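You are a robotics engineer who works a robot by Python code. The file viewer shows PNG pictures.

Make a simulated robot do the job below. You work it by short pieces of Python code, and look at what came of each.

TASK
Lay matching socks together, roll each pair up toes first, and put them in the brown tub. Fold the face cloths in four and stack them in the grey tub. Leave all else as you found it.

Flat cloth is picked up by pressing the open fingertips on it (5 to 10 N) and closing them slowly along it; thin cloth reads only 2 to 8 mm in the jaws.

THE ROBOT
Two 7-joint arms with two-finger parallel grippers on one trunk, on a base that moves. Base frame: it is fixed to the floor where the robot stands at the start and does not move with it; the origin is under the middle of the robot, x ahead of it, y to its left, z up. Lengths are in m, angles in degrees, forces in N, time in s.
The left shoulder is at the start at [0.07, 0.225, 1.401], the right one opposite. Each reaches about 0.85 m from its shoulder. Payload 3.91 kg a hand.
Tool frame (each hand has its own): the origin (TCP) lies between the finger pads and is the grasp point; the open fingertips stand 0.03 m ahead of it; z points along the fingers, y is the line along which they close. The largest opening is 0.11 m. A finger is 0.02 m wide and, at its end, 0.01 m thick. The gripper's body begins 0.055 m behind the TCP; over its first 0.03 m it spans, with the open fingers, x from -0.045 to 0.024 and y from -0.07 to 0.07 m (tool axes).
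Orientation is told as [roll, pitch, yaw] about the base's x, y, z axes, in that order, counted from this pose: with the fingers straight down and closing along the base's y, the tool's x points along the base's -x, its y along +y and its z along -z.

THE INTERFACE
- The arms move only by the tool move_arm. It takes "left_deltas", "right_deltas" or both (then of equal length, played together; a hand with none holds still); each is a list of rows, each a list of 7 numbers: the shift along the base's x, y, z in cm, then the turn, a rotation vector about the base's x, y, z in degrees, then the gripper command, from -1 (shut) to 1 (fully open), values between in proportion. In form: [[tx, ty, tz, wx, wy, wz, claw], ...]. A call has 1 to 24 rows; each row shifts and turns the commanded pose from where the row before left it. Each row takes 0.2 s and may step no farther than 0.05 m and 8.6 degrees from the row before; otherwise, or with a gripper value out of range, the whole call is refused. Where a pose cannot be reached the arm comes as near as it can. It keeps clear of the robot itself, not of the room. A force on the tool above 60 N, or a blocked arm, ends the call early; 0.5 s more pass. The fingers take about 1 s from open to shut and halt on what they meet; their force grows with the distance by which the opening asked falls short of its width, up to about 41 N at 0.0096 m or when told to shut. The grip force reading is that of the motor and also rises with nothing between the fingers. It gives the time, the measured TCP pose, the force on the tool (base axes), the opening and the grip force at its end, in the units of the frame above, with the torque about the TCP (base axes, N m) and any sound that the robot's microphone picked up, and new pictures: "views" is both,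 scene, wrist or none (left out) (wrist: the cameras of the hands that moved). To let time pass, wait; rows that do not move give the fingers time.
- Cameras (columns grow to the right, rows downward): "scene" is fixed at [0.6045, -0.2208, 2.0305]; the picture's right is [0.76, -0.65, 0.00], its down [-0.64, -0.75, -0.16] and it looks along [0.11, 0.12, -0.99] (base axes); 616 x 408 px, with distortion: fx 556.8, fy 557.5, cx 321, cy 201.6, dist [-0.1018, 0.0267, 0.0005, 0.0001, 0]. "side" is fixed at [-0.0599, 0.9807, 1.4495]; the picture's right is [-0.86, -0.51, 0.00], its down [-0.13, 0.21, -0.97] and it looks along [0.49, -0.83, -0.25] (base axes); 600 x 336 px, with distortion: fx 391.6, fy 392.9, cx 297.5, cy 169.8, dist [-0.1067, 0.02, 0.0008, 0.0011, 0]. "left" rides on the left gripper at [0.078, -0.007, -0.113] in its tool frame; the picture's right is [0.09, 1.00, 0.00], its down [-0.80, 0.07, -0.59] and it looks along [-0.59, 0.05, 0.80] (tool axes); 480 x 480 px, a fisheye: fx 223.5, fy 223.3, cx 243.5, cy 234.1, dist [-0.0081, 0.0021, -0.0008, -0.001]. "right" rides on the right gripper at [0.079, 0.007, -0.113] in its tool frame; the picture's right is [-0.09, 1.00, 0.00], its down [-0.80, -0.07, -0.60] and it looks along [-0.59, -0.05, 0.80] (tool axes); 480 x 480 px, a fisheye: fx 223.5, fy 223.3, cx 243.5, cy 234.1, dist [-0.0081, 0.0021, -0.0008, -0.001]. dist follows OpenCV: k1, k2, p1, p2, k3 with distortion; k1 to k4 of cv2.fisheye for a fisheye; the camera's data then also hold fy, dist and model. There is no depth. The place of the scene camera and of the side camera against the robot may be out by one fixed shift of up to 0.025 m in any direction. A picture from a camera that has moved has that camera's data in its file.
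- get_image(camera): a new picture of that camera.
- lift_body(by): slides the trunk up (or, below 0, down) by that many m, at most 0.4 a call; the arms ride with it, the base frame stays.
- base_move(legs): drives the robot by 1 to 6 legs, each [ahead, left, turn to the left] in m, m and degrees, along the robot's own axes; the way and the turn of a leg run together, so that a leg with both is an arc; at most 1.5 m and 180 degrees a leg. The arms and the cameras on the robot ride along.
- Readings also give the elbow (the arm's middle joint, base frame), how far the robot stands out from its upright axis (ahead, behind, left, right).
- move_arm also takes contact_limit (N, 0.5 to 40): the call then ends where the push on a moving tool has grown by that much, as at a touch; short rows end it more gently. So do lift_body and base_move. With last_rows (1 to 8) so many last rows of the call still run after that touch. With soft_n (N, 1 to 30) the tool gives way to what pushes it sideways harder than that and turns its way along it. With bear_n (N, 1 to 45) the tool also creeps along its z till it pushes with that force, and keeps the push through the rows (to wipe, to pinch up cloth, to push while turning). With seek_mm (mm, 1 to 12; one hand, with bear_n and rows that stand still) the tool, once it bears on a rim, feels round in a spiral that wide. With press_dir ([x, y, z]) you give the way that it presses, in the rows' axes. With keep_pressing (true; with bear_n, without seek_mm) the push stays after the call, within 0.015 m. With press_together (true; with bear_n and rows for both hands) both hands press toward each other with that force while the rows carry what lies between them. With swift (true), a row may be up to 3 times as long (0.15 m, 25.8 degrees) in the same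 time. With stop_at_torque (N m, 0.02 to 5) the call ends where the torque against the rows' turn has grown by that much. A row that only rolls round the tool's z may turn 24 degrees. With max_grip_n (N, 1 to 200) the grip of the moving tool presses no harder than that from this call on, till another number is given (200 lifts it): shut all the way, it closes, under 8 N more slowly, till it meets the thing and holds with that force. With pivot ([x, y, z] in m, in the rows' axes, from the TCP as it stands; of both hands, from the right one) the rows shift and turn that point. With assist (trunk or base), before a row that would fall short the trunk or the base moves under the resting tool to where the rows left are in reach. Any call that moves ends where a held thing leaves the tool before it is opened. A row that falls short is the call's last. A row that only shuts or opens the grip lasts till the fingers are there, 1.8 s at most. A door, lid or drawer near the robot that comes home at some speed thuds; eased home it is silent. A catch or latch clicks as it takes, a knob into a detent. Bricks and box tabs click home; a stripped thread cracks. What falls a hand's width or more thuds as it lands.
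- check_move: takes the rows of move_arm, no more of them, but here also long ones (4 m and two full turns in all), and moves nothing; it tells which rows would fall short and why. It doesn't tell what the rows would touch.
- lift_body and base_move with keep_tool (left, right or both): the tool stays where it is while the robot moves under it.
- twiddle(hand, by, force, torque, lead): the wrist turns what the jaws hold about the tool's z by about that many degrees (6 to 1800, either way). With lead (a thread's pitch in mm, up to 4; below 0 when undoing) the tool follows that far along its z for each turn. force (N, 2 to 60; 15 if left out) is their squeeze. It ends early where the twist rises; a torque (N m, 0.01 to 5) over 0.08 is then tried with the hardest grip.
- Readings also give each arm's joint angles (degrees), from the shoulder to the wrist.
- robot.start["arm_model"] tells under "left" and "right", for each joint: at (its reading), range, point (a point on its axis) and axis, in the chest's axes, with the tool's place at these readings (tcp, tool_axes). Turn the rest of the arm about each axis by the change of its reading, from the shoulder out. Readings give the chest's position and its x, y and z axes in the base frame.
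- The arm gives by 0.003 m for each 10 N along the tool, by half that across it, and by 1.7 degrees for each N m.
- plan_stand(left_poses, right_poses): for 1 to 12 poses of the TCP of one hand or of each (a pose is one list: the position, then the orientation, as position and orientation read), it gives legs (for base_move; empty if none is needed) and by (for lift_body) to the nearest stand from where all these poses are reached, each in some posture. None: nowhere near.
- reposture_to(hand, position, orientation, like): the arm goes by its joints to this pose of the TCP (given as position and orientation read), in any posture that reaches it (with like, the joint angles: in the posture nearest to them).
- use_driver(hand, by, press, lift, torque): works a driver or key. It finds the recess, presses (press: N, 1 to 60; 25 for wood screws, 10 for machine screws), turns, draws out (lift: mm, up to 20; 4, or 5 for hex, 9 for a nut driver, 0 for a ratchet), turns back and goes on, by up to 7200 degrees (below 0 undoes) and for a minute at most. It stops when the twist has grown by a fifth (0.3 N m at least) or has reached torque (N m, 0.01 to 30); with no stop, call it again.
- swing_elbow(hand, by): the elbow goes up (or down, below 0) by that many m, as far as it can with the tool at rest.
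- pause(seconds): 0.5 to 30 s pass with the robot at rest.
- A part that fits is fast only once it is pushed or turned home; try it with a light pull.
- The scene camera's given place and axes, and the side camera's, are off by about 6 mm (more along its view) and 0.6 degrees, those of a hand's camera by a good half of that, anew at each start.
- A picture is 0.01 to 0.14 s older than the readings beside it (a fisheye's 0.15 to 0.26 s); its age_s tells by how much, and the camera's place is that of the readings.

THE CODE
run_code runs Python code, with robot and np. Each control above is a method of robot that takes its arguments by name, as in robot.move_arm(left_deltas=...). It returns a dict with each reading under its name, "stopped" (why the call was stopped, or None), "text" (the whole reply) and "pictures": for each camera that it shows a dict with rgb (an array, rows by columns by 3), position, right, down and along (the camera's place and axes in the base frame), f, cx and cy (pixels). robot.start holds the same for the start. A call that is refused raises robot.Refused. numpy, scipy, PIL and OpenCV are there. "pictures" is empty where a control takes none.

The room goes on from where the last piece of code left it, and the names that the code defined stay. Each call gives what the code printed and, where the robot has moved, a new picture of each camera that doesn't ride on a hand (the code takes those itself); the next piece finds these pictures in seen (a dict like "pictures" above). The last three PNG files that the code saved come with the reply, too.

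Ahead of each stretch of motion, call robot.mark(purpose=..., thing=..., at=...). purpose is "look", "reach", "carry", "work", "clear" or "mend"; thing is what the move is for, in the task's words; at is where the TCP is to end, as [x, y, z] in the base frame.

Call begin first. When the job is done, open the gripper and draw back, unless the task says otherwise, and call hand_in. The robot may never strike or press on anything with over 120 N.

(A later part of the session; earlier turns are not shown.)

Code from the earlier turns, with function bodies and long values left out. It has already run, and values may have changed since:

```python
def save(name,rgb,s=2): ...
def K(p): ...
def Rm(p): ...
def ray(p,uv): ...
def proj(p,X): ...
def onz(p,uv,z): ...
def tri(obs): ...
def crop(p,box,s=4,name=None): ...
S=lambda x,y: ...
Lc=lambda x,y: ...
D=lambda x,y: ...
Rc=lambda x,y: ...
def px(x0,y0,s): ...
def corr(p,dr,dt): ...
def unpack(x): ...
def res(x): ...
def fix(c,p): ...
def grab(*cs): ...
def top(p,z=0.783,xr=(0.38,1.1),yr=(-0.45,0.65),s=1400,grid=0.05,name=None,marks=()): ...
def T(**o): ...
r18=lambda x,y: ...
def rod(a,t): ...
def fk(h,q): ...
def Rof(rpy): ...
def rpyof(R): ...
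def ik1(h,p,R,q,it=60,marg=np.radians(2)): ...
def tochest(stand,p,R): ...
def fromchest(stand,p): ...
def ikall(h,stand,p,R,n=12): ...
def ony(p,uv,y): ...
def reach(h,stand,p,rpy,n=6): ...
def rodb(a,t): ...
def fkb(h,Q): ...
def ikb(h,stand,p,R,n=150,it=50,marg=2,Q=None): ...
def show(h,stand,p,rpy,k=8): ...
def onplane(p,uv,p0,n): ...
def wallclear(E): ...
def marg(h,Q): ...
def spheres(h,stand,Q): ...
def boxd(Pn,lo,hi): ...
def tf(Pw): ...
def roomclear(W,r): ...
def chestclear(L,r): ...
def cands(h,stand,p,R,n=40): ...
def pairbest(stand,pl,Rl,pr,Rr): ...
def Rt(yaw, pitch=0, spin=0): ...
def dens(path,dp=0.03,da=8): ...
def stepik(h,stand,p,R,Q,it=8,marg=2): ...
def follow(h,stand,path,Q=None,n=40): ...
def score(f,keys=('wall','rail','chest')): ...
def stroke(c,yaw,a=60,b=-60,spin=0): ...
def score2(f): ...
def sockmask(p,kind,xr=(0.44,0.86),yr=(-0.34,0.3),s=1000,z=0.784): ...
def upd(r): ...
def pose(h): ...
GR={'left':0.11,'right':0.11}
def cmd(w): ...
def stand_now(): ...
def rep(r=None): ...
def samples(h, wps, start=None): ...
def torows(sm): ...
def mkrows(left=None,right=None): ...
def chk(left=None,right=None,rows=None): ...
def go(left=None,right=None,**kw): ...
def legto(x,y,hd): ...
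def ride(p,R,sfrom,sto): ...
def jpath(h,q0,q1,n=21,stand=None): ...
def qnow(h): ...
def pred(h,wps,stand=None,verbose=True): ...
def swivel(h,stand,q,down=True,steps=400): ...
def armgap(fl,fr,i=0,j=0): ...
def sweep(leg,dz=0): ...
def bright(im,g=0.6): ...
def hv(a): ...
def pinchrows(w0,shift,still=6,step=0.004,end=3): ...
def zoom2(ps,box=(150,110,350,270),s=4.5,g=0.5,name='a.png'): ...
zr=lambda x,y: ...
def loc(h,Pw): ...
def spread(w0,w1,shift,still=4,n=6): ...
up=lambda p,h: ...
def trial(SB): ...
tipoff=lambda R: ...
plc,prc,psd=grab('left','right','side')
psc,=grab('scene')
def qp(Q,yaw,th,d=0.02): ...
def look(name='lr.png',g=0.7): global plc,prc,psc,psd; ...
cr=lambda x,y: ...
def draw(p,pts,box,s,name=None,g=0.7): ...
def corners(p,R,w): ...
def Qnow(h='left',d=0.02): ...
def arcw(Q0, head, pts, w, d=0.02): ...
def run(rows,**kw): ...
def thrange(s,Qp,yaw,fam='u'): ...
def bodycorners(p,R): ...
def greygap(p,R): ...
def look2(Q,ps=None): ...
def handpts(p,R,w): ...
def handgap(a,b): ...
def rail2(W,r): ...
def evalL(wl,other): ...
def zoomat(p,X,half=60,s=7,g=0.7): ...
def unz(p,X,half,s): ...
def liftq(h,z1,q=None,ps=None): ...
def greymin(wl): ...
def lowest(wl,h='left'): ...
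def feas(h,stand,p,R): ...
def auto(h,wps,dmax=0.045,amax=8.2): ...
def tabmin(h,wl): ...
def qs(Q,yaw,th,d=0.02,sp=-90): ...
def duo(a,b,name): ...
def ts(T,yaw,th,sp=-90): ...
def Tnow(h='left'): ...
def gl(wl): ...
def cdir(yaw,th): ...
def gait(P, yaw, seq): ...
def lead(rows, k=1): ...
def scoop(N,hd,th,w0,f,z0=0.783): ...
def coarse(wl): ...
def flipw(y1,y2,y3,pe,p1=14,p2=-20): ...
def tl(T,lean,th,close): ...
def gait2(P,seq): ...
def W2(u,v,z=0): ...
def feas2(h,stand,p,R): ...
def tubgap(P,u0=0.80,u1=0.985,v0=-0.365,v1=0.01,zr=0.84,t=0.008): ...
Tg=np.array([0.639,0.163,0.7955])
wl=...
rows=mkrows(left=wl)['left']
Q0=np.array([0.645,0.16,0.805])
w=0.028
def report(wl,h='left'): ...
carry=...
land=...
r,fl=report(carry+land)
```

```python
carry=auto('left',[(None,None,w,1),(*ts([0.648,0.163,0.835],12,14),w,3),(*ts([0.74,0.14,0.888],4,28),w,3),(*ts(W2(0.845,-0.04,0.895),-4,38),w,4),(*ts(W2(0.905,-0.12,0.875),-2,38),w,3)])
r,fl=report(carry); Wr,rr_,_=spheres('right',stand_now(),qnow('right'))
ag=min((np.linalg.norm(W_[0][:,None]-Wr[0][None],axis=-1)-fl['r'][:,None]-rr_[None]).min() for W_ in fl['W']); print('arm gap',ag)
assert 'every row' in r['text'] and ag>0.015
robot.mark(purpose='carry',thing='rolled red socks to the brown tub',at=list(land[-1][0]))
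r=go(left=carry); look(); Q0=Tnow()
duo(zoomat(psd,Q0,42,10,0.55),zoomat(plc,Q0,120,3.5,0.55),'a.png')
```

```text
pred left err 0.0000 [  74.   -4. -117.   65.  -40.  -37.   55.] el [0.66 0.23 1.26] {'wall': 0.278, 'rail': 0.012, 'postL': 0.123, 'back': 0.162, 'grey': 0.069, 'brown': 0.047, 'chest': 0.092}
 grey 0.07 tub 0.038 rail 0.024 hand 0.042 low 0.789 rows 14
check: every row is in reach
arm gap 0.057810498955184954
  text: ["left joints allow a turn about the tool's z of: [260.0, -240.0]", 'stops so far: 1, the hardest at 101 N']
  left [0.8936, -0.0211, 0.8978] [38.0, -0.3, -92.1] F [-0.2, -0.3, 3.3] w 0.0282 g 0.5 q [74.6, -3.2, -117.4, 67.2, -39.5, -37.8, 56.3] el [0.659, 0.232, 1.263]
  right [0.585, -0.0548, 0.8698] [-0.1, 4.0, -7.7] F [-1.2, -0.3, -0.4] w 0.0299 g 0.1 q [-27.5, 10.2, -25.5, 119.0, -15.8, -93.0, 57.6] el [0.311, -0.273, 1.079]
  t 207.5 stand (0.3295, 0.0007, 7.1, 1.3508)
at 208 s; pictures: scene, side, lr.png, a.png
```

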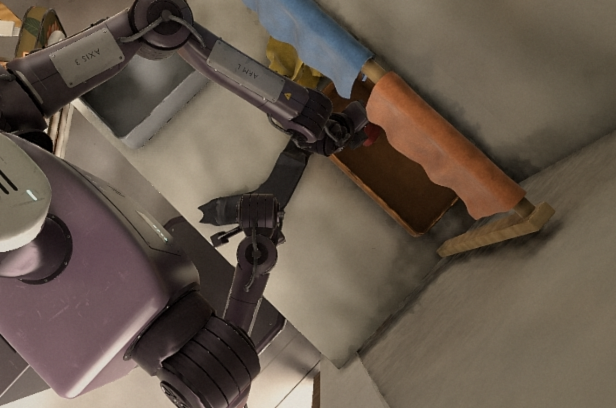

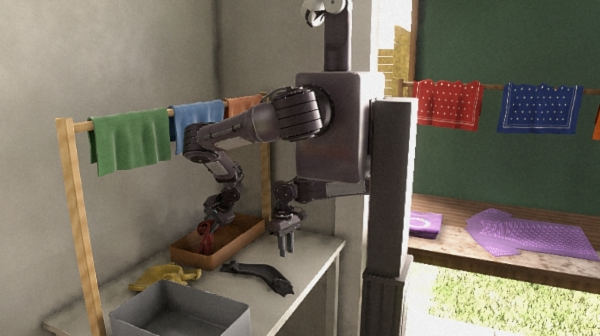

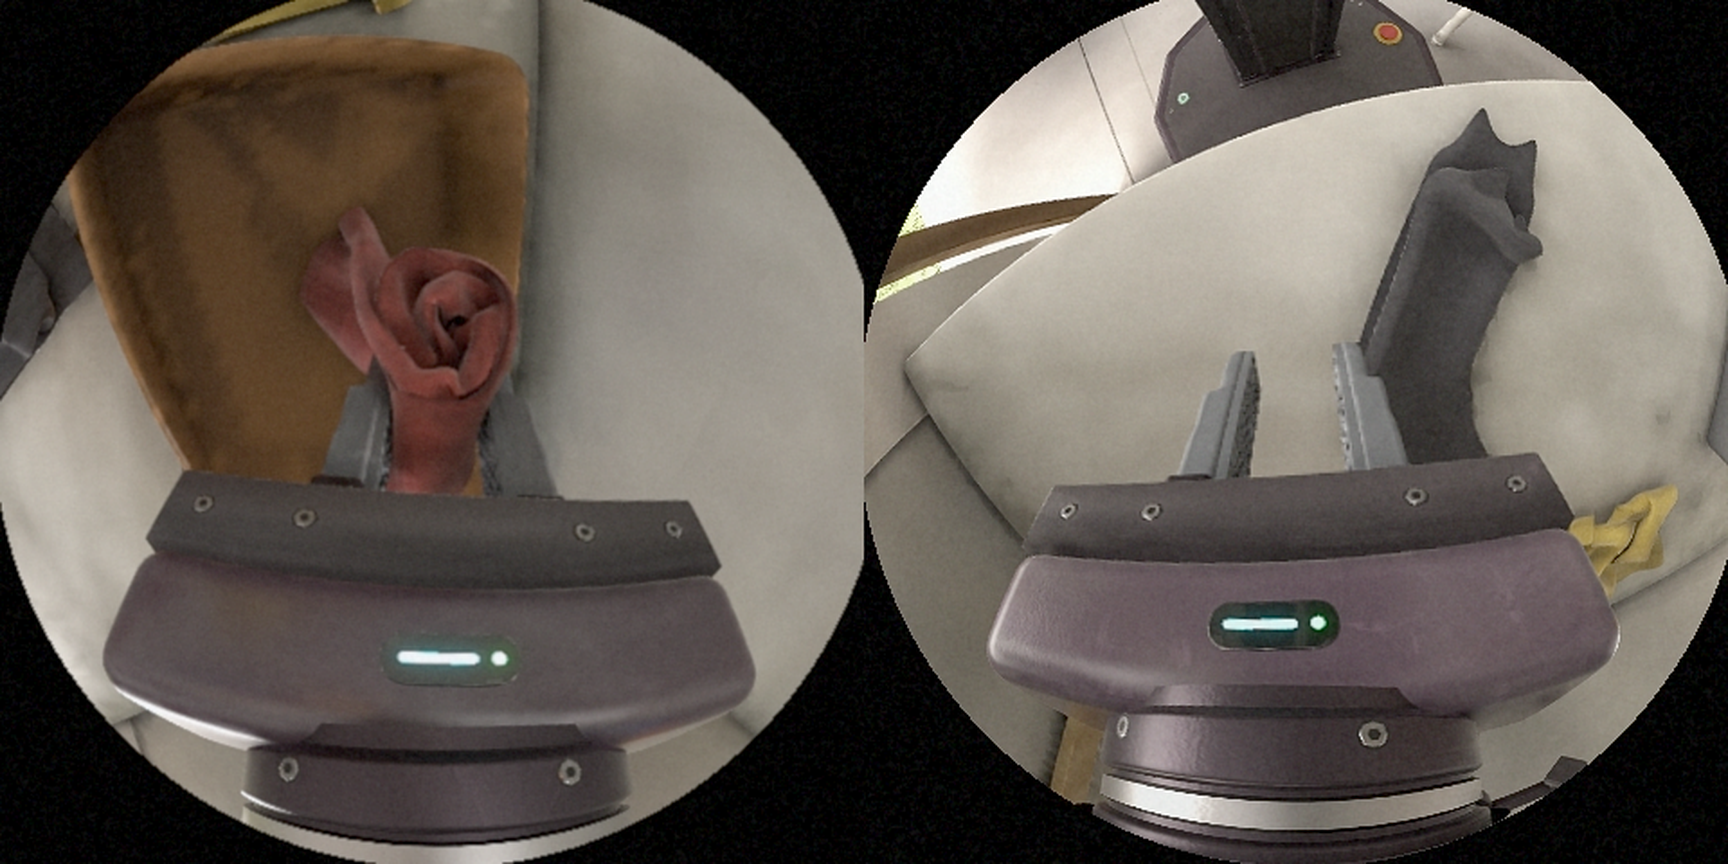

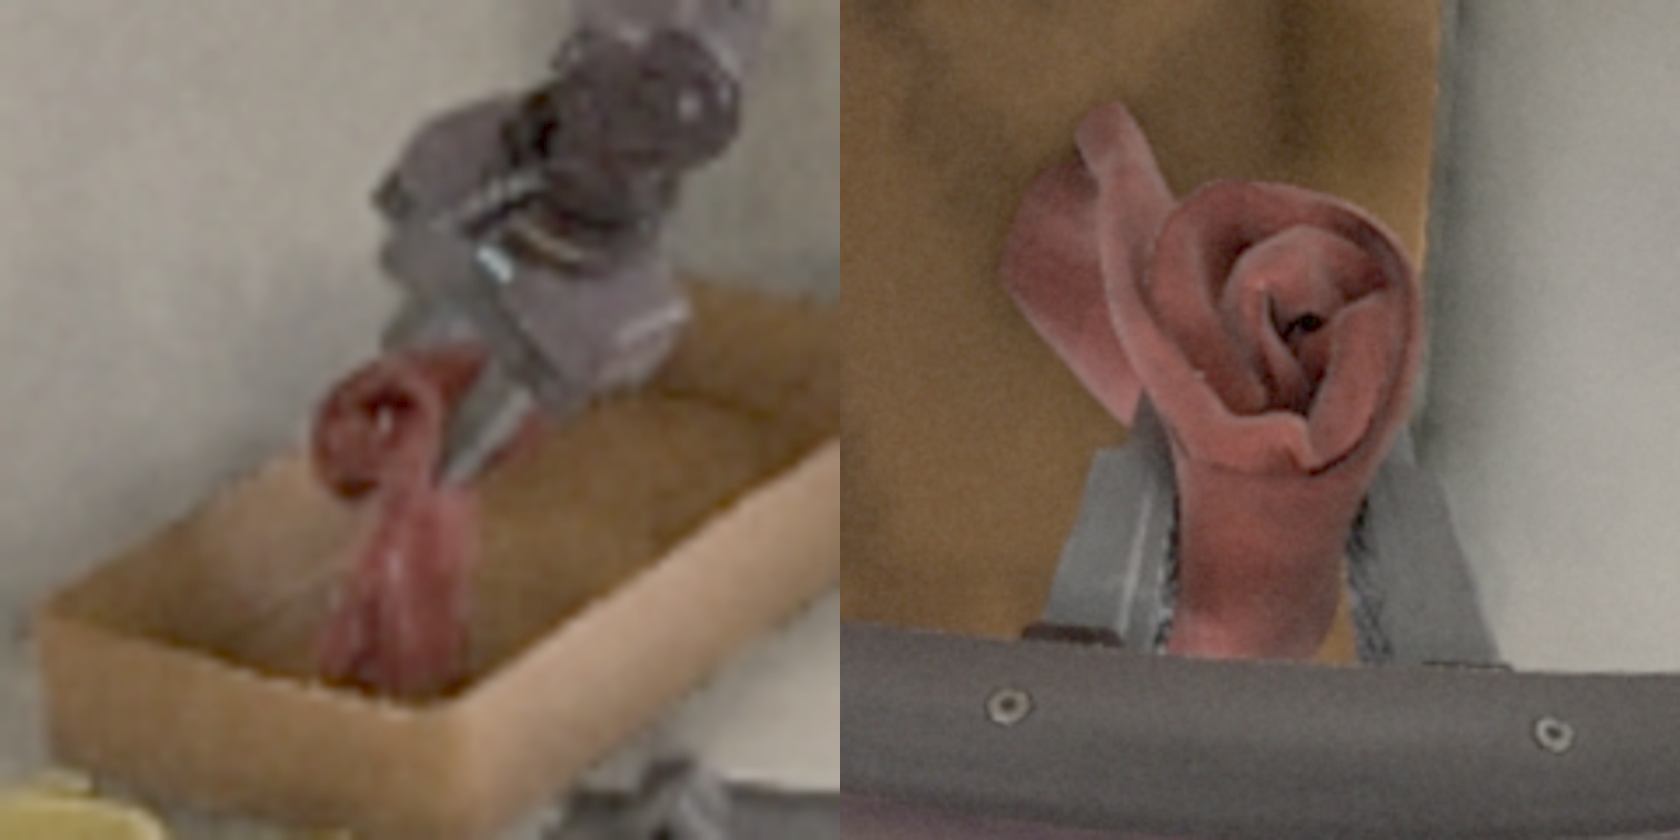

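```python
uL=unz(plc,Q0,120,3.5); uS=unz(psd,Q0,42,10)
print(Q0,tf(Q0[None]))
for nm,uv in (('top cuff L',(1115,103)),('low cuff L',(1075,155)),('low cuff R',(1003,270))):
    P_=np.array([onz(plc,uL(uv[0]-840,uv[1]),z)[0] for z in (0.79,0.80,0.81,0.82)]); print(nm,tf(P_).round(3).tolist()); 
    u0,v0=np.round(proj(psd,Q0)[0]).astype(int); print('   side px',((proj(psd,P_)-[u0-42,v0-42]+.5)*10).round().tolist())
print('core',tf(tri([(plc,uL(1305-840,322)),(psd,uS(378,412))])[0][None]))
u=px(0,0,1.8)
print('far rim',tf(onz(plc,u(524,200),0.84)).round(3),tf(onz(plc,u(520,330),0.84)).round(3),'near rim',tf(onz(plc,u(95,280),0.84)).round(3),tf(onz(plc,u(165,440),0.84)).round(3))
print('floor far',tf(onz(plc,u(470,170),0.787)).round(3),'floor near',tf(onz(plc,u(165,370),0.787)).round(3))
```

```text
[ 0.9121 -0.0219  0.8742] [[ 0.9044 -0.1203  0.8742]]
top cuff L [[0.922, -0.067, 0.79], [0.917, -0.065, 0.8], [0.912, -0.063, 0.81], [0.907, -0.061, 0.82]]
   side px [[311.0, 683.0], [317.0, 663.0], [322.0, 643.0], [327.0, 623.0]]
low cuff L [[0.908, -0.079, 0.79], [0.904, -0.077, 0.8], [0.9, -0.074, 0.81], [0.895, -0.071, 0.82]]
   side px [[360.0, 677.0], [363.0, 657.0], [366.0, 638.0], [369.0, 618.0]]
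low cuff R [[0.883, -0.105, 0.79], [0.88, -0.101, 0.8], [0.877, -0.097, 0.81], [0.874, -0.093, 0.82]]
   side px [[456.0, 662.0], [455.0, 644.0], [453.0, 625.0], [451.0, 606.0]]
core [[ 0.8972 -0.0866  0.8953]]
far rim [[ 0.991 -0.065  0.84 ]] [[ 0.996 -0.147  0.84 ]] near rim [[ 0.798 -0.051  0.84 ]] [[ 0.797 -0.12   0.84 ]]
floor far [[ 1.001 -0.055  0.787]] floor near [[ 0.804 -0.116  0.787]]
at 208 s; pictures: none, as the robot has not moved
```

```python
land=auto('left',[(*ts(W2(0.932,-0.124,0.874),-2,41),w,2),(*ts(W2(0.930,-0.125,0.860),-2,41),w,1),(*ts(W2(0.897,-0.125,0.848),-2,39),w,2),(*ts(W2(0.876,-0.125,0.828),0,31),w,2),(*ts(W2(0.864,-0.125,0.805),2,18),w,3)])
r,fl=report(land); print([round(float(tubgap(handpts(*s))),3) for s in samples('left',land)])
assert 'every row' in r['text'] and min(tubgap(handpts(*s)) for s in samples('left',land))>0.009
r=go(left=land); look(); Q0=Tnow()
duo(zoomat(psd,Q0,42,10,0.55),zoomat(plc,Q0,120,3.5,0.55),'a.png')
```

```text
pred left err 0.0000 [  64.  -14. -111.   40.  -51.  -20.   50.] el [0.64 0.17 1.22] {'wall': 0.268, 'rail': 0.01, 'postL': 0.24, 'back': 0.141, 'grey': 0.26, 'brown': -0.014, 'chest': 0.06}
 grey 0.26 tub 0.016 rail 0.023 hand 0.092 low 0.797 rows 10
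check: every row is in reach
[0.058, 0.055, 0.053, 0.039, 0.034, 0.031, 0.032, 0.026, 0.022, 0.019, 0.016]
  text: ["left joints allow a turn about the tool's z of: [70.0, -200.0]", 'stops so far: 1, the hardest at 101 N']
  left [0.8639, -0.0319, 0.8332] [17.7, 0.2, -88.0] F [-1.2, -1.7, 1.5] w 0.0282 g 1.2 q [64.9, -13.4, -110.6, 41.9, -51.4, -20.5, 50.8] el [0.638, 0.176, 1.222]
  right [0.585, -0.0548, 0.8699] [-0.1, 4.0, -7.7] F [-1.1, 0.0, -0.3] w 0.0299 g 0.0 q [-27.5, 10.1, -25.5, 119.1, -15.9, -93.2, 57.6] el [0.311, -0.273, 1.079]
  t 210.2 stand (0.3295, 0.0007, 7.1, 1.3501)
at 210 s; pictures: scene, side, lr.png, a.png
```

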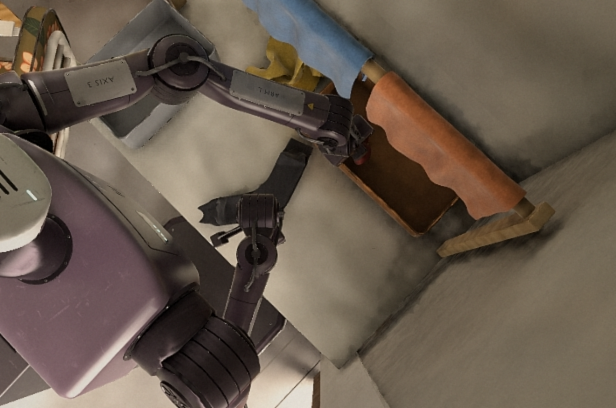

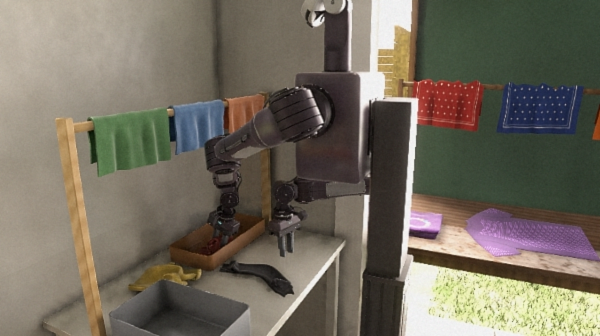

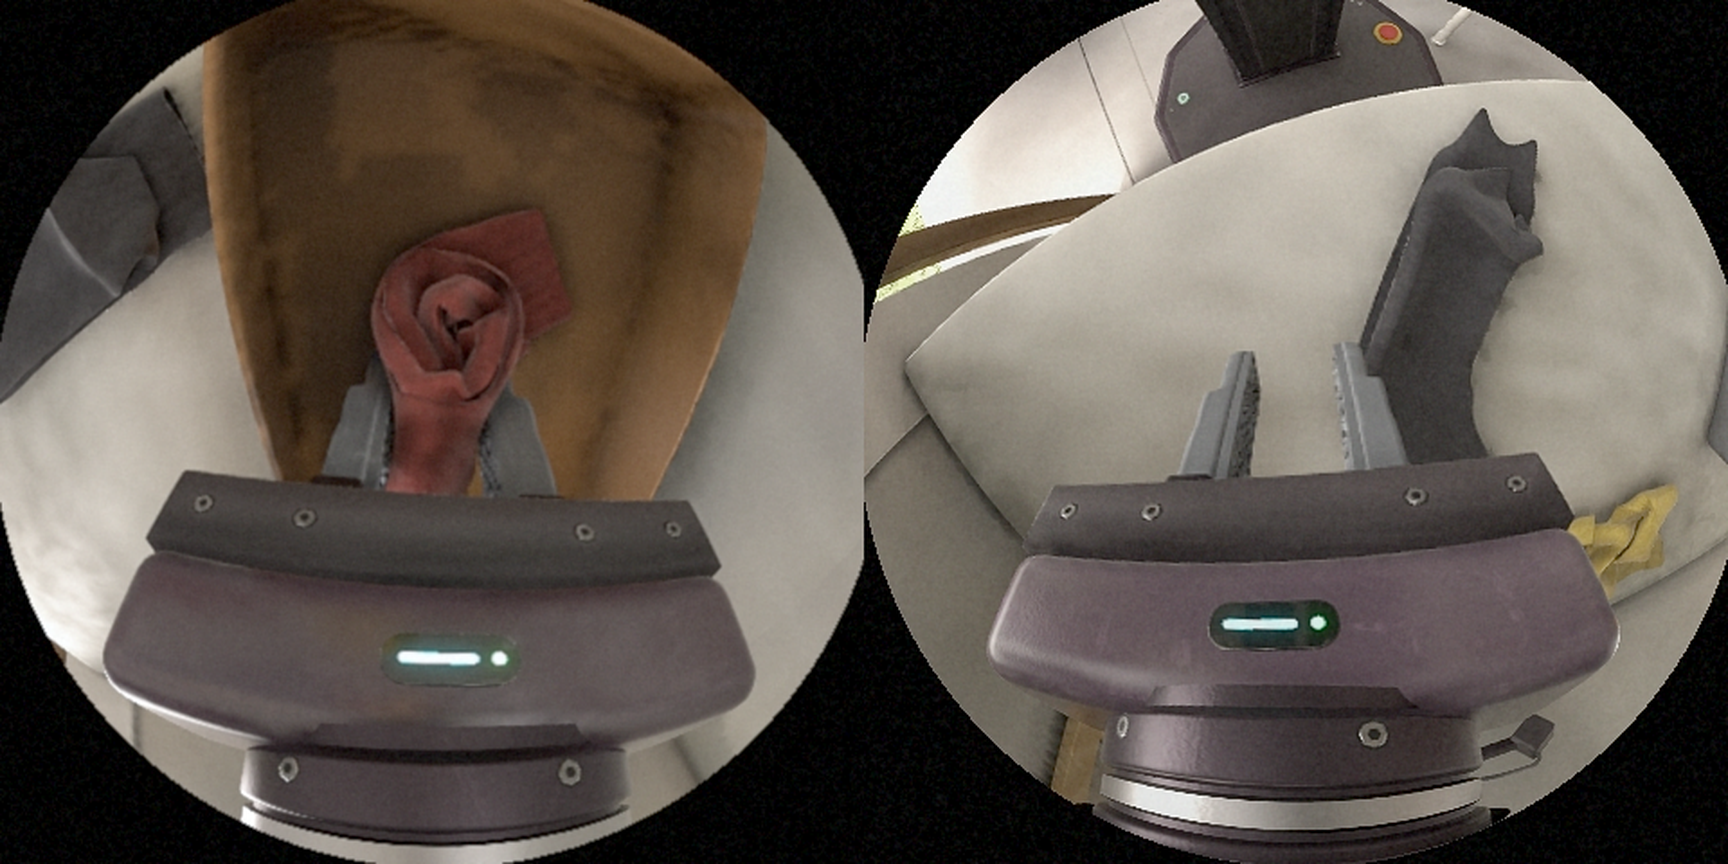

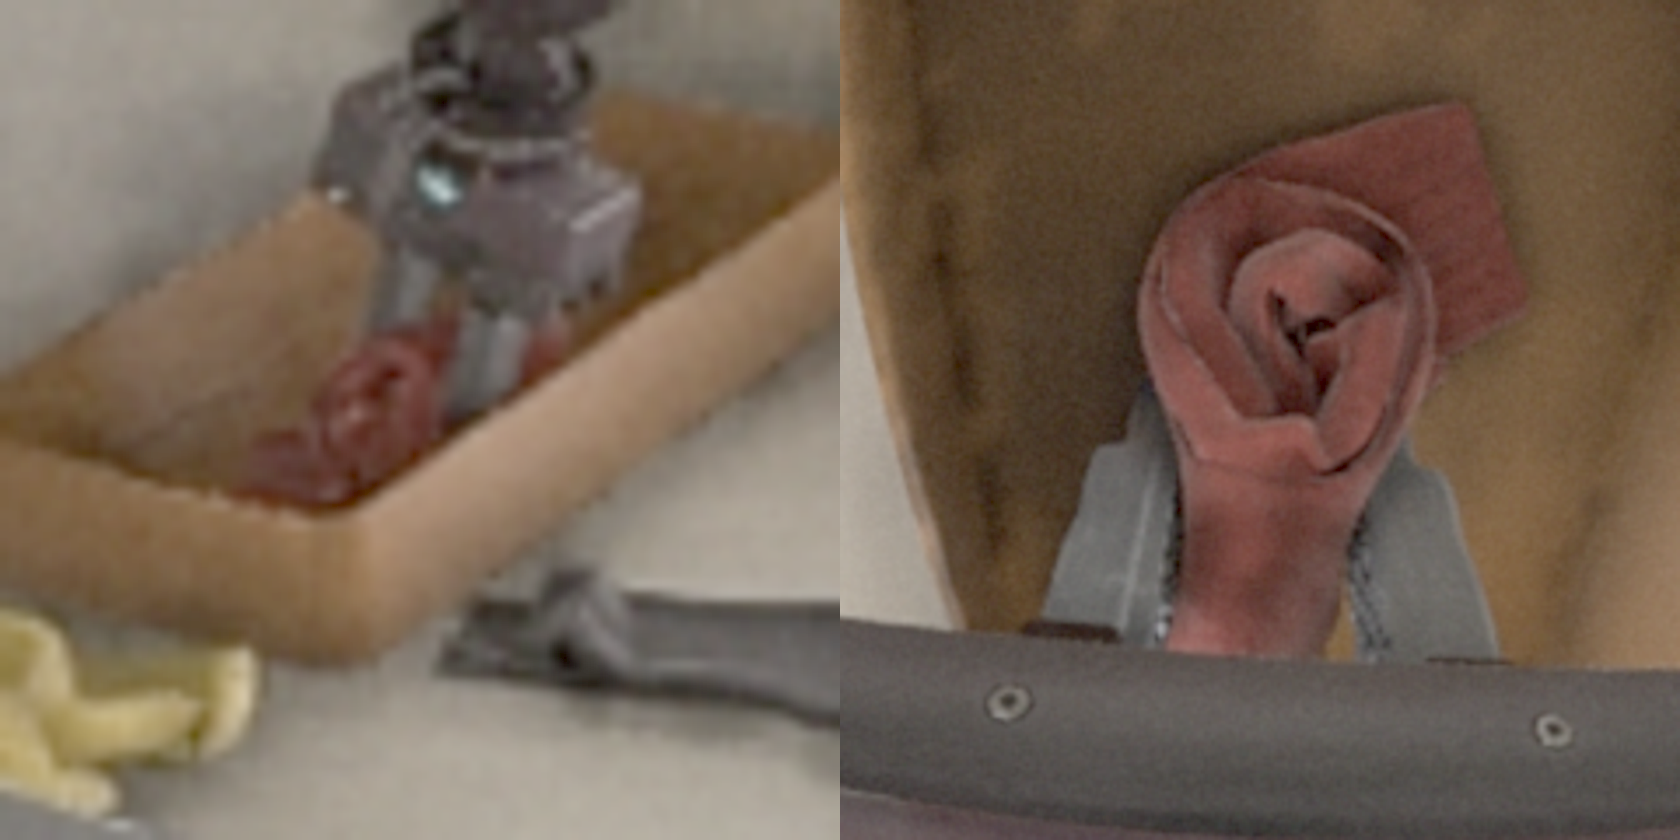

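```python
hd_=6
T1=W2(0.876,-0.123,0.803); P=T1-0.014*cdir(hd_,9)
wl=auto('left',[(*ts(T1,hd_,9),w,2),(*ts(P+0.028*cdir(hd_,11),hd_,11),0.06,2),(*ts(P+0.038*cdir(hd_,14),hd_,14),0.088,2),(*ts(P+0.034*cdir(hd_,14)+[0,0,0.05],hd_,22),0.092,3)])
r,fl=report(wl); print(np.degrees(fl['Q'][:,0,3]).round())
```

```text
pred left err 0.0009 [ 51.  -6. -70.  49. -48. -55.  20.] el [0.61 0.21 1.17] {'wall': 0.267, 'rail': 0.02, 'postL': 0.277, 'back': 0.119, 'grey': 0.242, 'brown': -0.015, 'chest': 0.037}
 grey 0.268 tub 0.016 rail 0.032 hand 0.122 low 0.796 rows 9
check: left hand would fall short: row 2 (row 2: the arm would meet the robot's body; short by 0.008 m and 4.0 degrees; another posture of the arm reaches the last pose; with assist the robot looks for a place from which the rows are in reach)
[39. 26. 15. 15. 15. 17. 20. 33. 42. 49.]
at 210 s; pictures: scene, side
```

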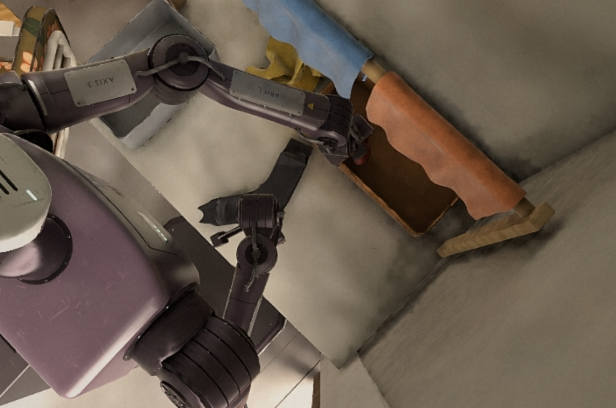

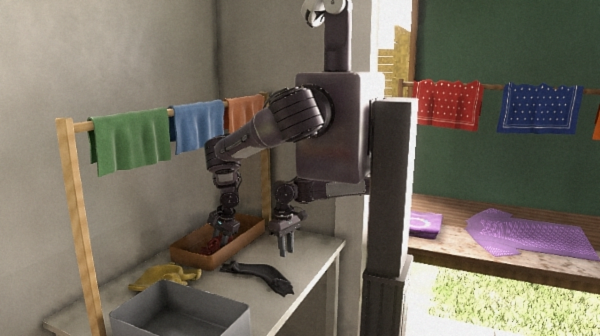

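```python
T1=W2(0.872,-0.120,0.803); P=T1-0.014*cdir(hd_,15)
wl=auto('left',[(*ts(T1,hd_,15),w,1),(*ts(P+0.029*cdir(hd_,18),hd_,18),0.06,2),(*ts(P+0.040*cdir(hd_,21),hd_,21),0.088,2),(*ts(P+0.034*cdir(hd_,21)+[0,0,0.05],hd_,26),0.092,3)])
r,fl=report(wl); print(np.degrees(fl['Q'][:,0,3]).round()); assert 'every row' in r['text']
robot.mark(purpose='clear',thing='rolled red socks: let go in the brown tub',at=list(wl[-1][0]))
r=run({'left':lead(mkrows(left=wl)['left'])}); look(); Q0=W2(0.885,-0.115,0.81)
duo(zoomat(psd,Q0,42,10,0.55),zoomat(plc,Q0,100,4.2,0.55),'a.png')
```

```text
pred left err 0.0000 [  71.   -9. -109.   53.  -53.  -29.   59.] el [0.65 0.2  1.25] {'wall': 0.267, 'rail': -0.006, 'postL': 0.27, 'back': 0.136, 'grey': 0.265, 'brown': -0.016, 'chest': 0.051}
 grey 0.267 tub 0.016 rail 0.006 hand 0.122 low 0.794 rows 8
check: every row is in reach
[39. 30. 30. 31. 32. 33. 41. 48. 53.]
  text: ["left joints allow a turn about the tool's z of: [100.0, -220.0]", 'stops so far: 1, the hardest at 101 N']
  left [0.8843, -0.024, 0.8889] [26.0, -0.1, -84.1] F [1.7, -0.5, 1.4] w 0.0904 g 0.0 q [71.4, -8.1, -109.3, 55.6, -53.4, -29.4, 60.5] el [0.654, 0.205, 1.251]
  right [0.5849, -0.0547, 0.8698] [-0.1, 4.0, -7.7] F [-1.3, -0.4, -0.2] w 0.0299 g 0.0 q [-27.5, 10.1, -25.5, 119.0, -15.9, -93.1, 57.6] el [0.311, -0.273, 1.079]
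  t 212.2 stand (0.3295, 0.0007, 7.1, 1.3506)
at 213 s; pictures: scene, side, lr.png, a.png
```

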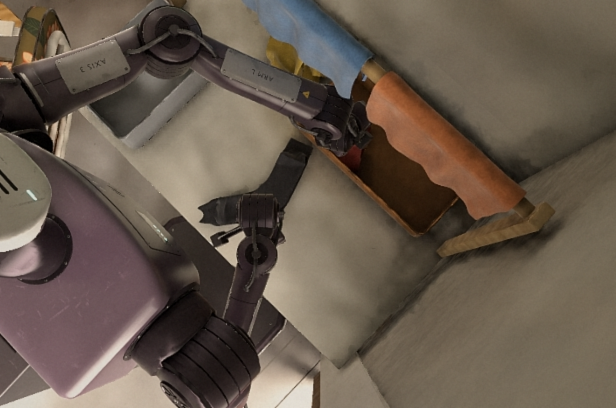

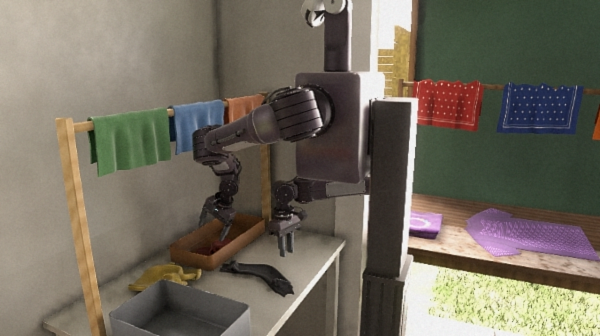

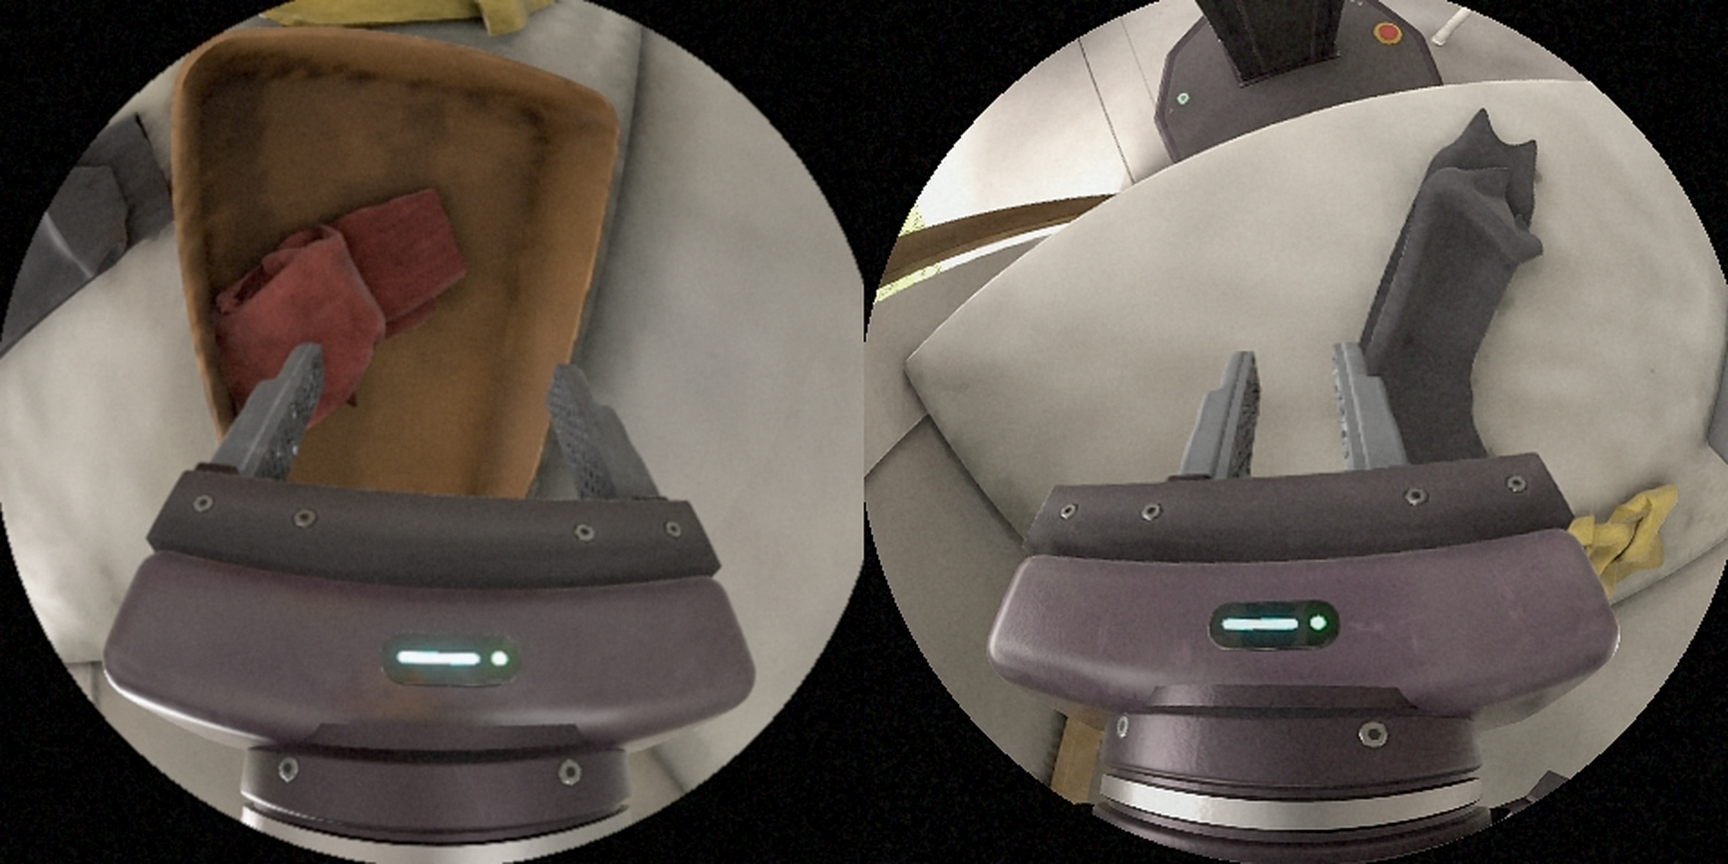

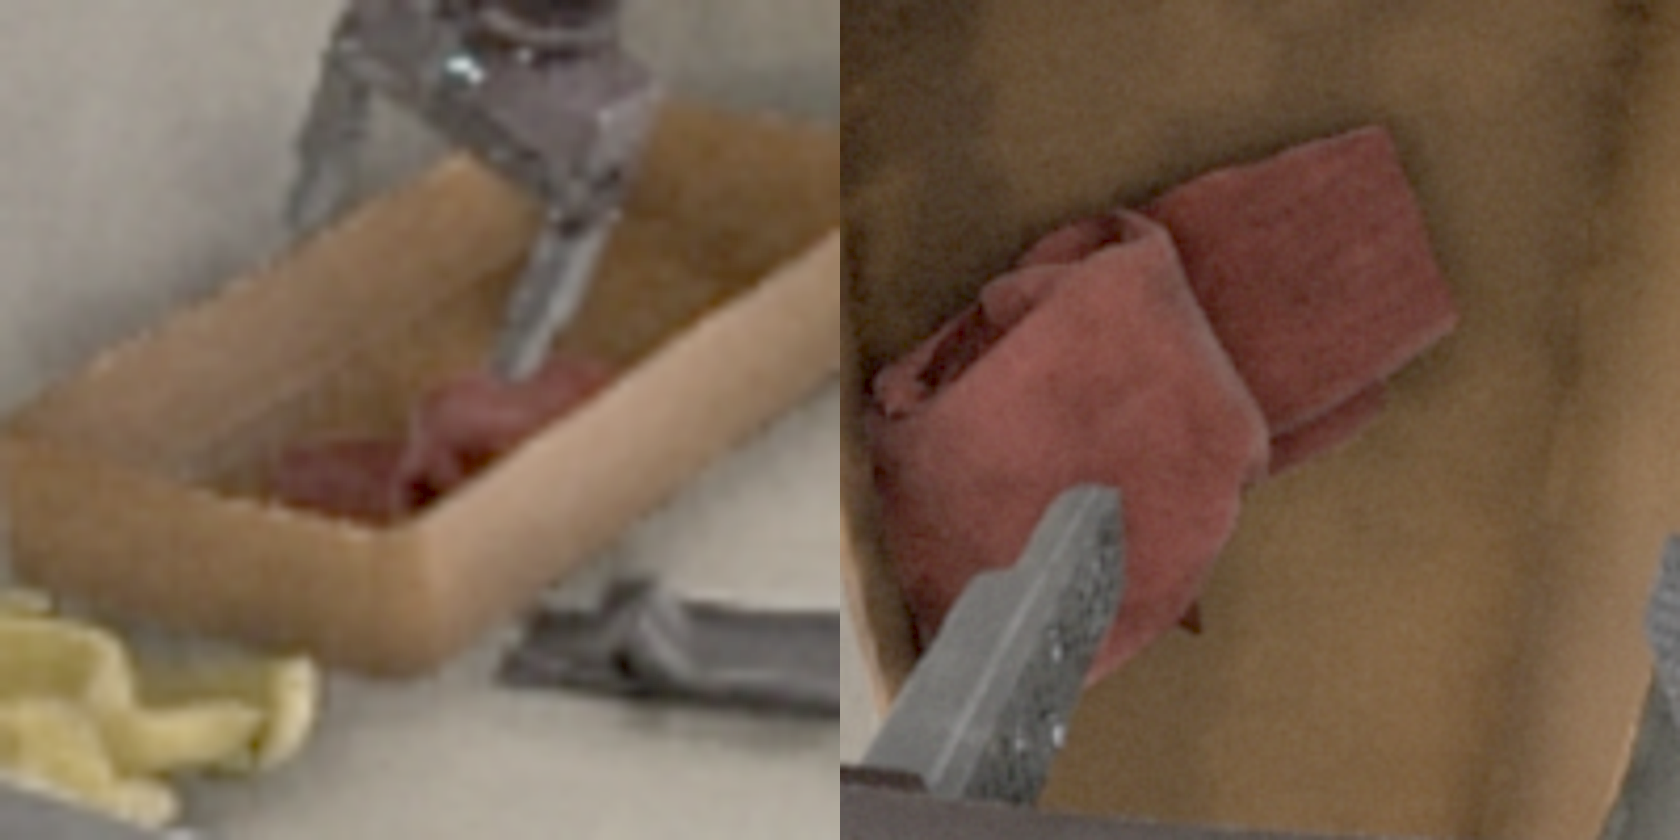

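```python
uL=unz(plc,Q0,100,4.2); uS=unz(psd,Q0,42,10)
for nm,uv,z in (('cuff L',(1382,127),0.789),('cuff R',(1455,320),0.789),('low cuff R',(1385,405),0.787),('leg L',(1150,205),0.788),('horn',(1195,628),0.79)):
    print(nm,tf(onz(plc,uL(uv[0]-840,uv[1]),z)).round(3))
print('front L top',[np.round(x,3) for x in tri([(plc,uL(1160-840,238)),(psd,uS(418,415))])[:1]], tf(tri([(plc,uL(1160-840,238)),(psd,uS(418,415))])[0][None]))
for nm,uv in (('front L',(1160,238)),('front R',(1265,450)),('left mid',(1000,340)),('back L',(880,400)),('right mid',(1170,610)),('back',(920,650))):
    print(nm,[tf(onz(plc,uL(uv[0]-840,uv[1]),z))[0].round(3).tolist() for z in (0.80,0.82)])
duo(zoomat(psc,Q0,42,10,0.45),zoomat(plc,Q0,130,3.25,0.45),'a.png')
```

```text
cuff L [[ 0.918 -0.053  0.789]]
cuff R [[ 0.942 -0.101  0.789]]
low cuff R [[ 0.926 -0.123  0.787]]
leg L [[ 0.866 -0.07   0.788]]
horn [[ 0.875 -0.178  0.79 ]]
front L top [array([0.858, 0.023, 0.838])] [[ 0.855  -0.0697  0.8382]]
front L [[0.866, -0.076, 0.8], [0.861, -0.072, 0.82]]
front R [[0.89, -0.126, 0.8], [0.882, -0.117, 0.82]]
left mid [[0.833, -0.093, 0.8], [0.832, -0.088, 0.82]]
back L [[0.807, -0.102, 0.8], [0.809, -0.095, 0.82]]
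right mid [[0.866, -0.165, 0.8], [0.861, -0.151, 0.82]]
back [[0.805, -0.162, 0.8], [0.807, -0.149, 0.82]]
at 213 s; pictures: a.png
```

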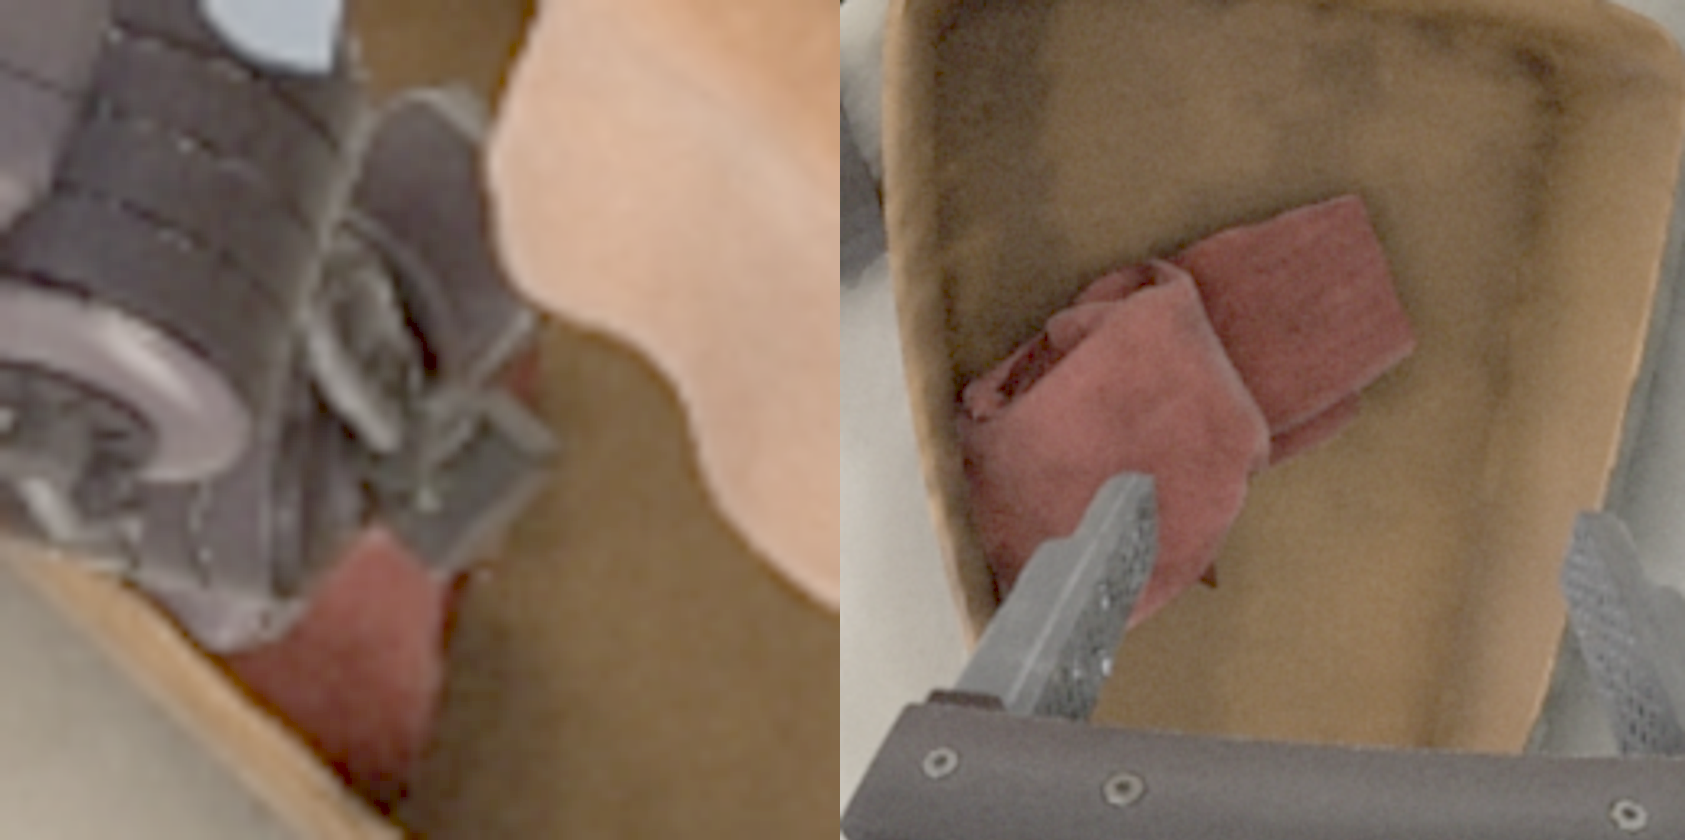

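```python
hd_=20
def tu(u,v,z,th,w_=0.0,n=2,lean=8,close=hd_): return (*tl(W2(u,v,z),lean,th,close),w_,n)
pre=auto('left',[tu(0.85,-0.122,0.862,18,0.0,4),tu(0.830,-0.124,0.845,10,0.0,2),tu(0.830,-0.124,0.812,10,0.0,3)])
st=auto('left',[tu(0.872,-0.106,0.815,17,0.0,4),tu(0.915,-0.088,0.812,25,0.0,4),tu(0.932,-0.081,0.805,28,0.0,2)])
r,fl=report(pre+st); print([round(float(rail2(W_,fl['r'])),3) for W_ in fl['W']]); print([round(float(tubgap(handpts(*s))),3) for s in samples('left',pre+st)])
```

```text
pred left err 0.0000 [  63.  -11. -111.   36.  -41.  -26.   59.] el [0.64 0.19 1.21] {'wall': 0.259, 'rail': -0.009, 'postL': 0.268, 'back': 0.113, 'grey': 0.23, 'brown': -0.018, 'chest': 0.059}
 grey 0.238 tub 0.003 rail 0.004 hand 0.101 low 0.799 rows 19
check: every row is in reach
[0.006, 0.005, 0.005, 0.004, 0.004, 0.004, 0.005, 0.013, 0.022, 0.031, 0.03, 0.029, 0.029, 0.028, 0.03, 0.032, 0.033, 0.034, 0.037, 0.04]
[0.025, 0.028, 0.03, 0.032, 0.034, 0.021, 0.009, 0.007, 0.005, 0.003, 0.013, 0.022, 0.031, 0.04, 0.034, 0.027, 0.022, 0.018, 0.017, 0.02]
at 213 s; pictures: scene, side
```

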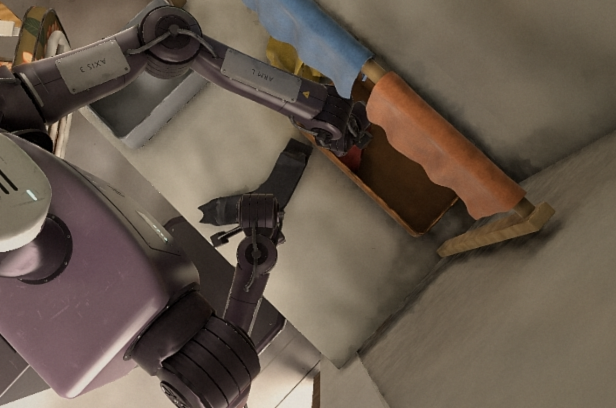

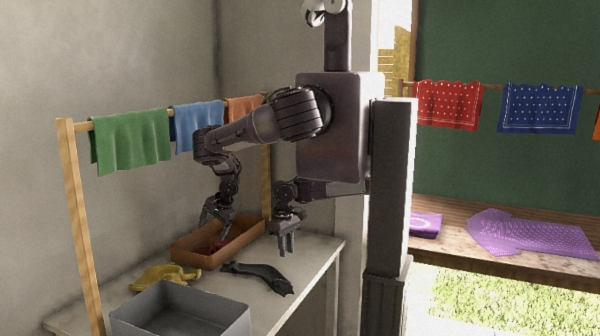

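```python
rows=mkrows(left=pre+st[:1])['left']
for r_ in rows: r_[6]=-1.
robot.mark(purpose='mend',thing='red socks: roll forward onto the cuffs again',at=list(st[-1][0]))
r=run({'left':rows}); look(); Q0=W2(0.88,-0.105,0.805)
duo(zoomat(psd,Q0,42,10,0.55),zoomat(plc,Q0,100,4.2,0.5),'a.png')
```

```text
text: ["left joints allow a turn about the tool's z of: [110.0, -190.0]", 'stops so far: 1, the hardest at 101 N']
  left [0.87, -0.0118, 0.8432] [16.7, -3.5, -70.5] F [0.2, -0.8, 1.7] w 0.0 g 24.8 q [63.9, -9.7, -103.2, 43.7, -54.6, -25.5, 63.5] el [0.639, 0.194, 1.218]
  right [0.585, -0.0546, 0.8699] [-0.1, 4.0, -7.7] F [-1.3, -0.4, -0.3] w 0.0299 g 0.1 q [-27.5, 10.1, -25.5, 119.0, -15.8, -93.1, 57.6] el [0.311, -0.273, 1.079]
  t 216.1 stand (0.3295, 0.0007, 7.1, 1.3506)
at 216 s; pictures: scene, side, lr.png, a.png
```

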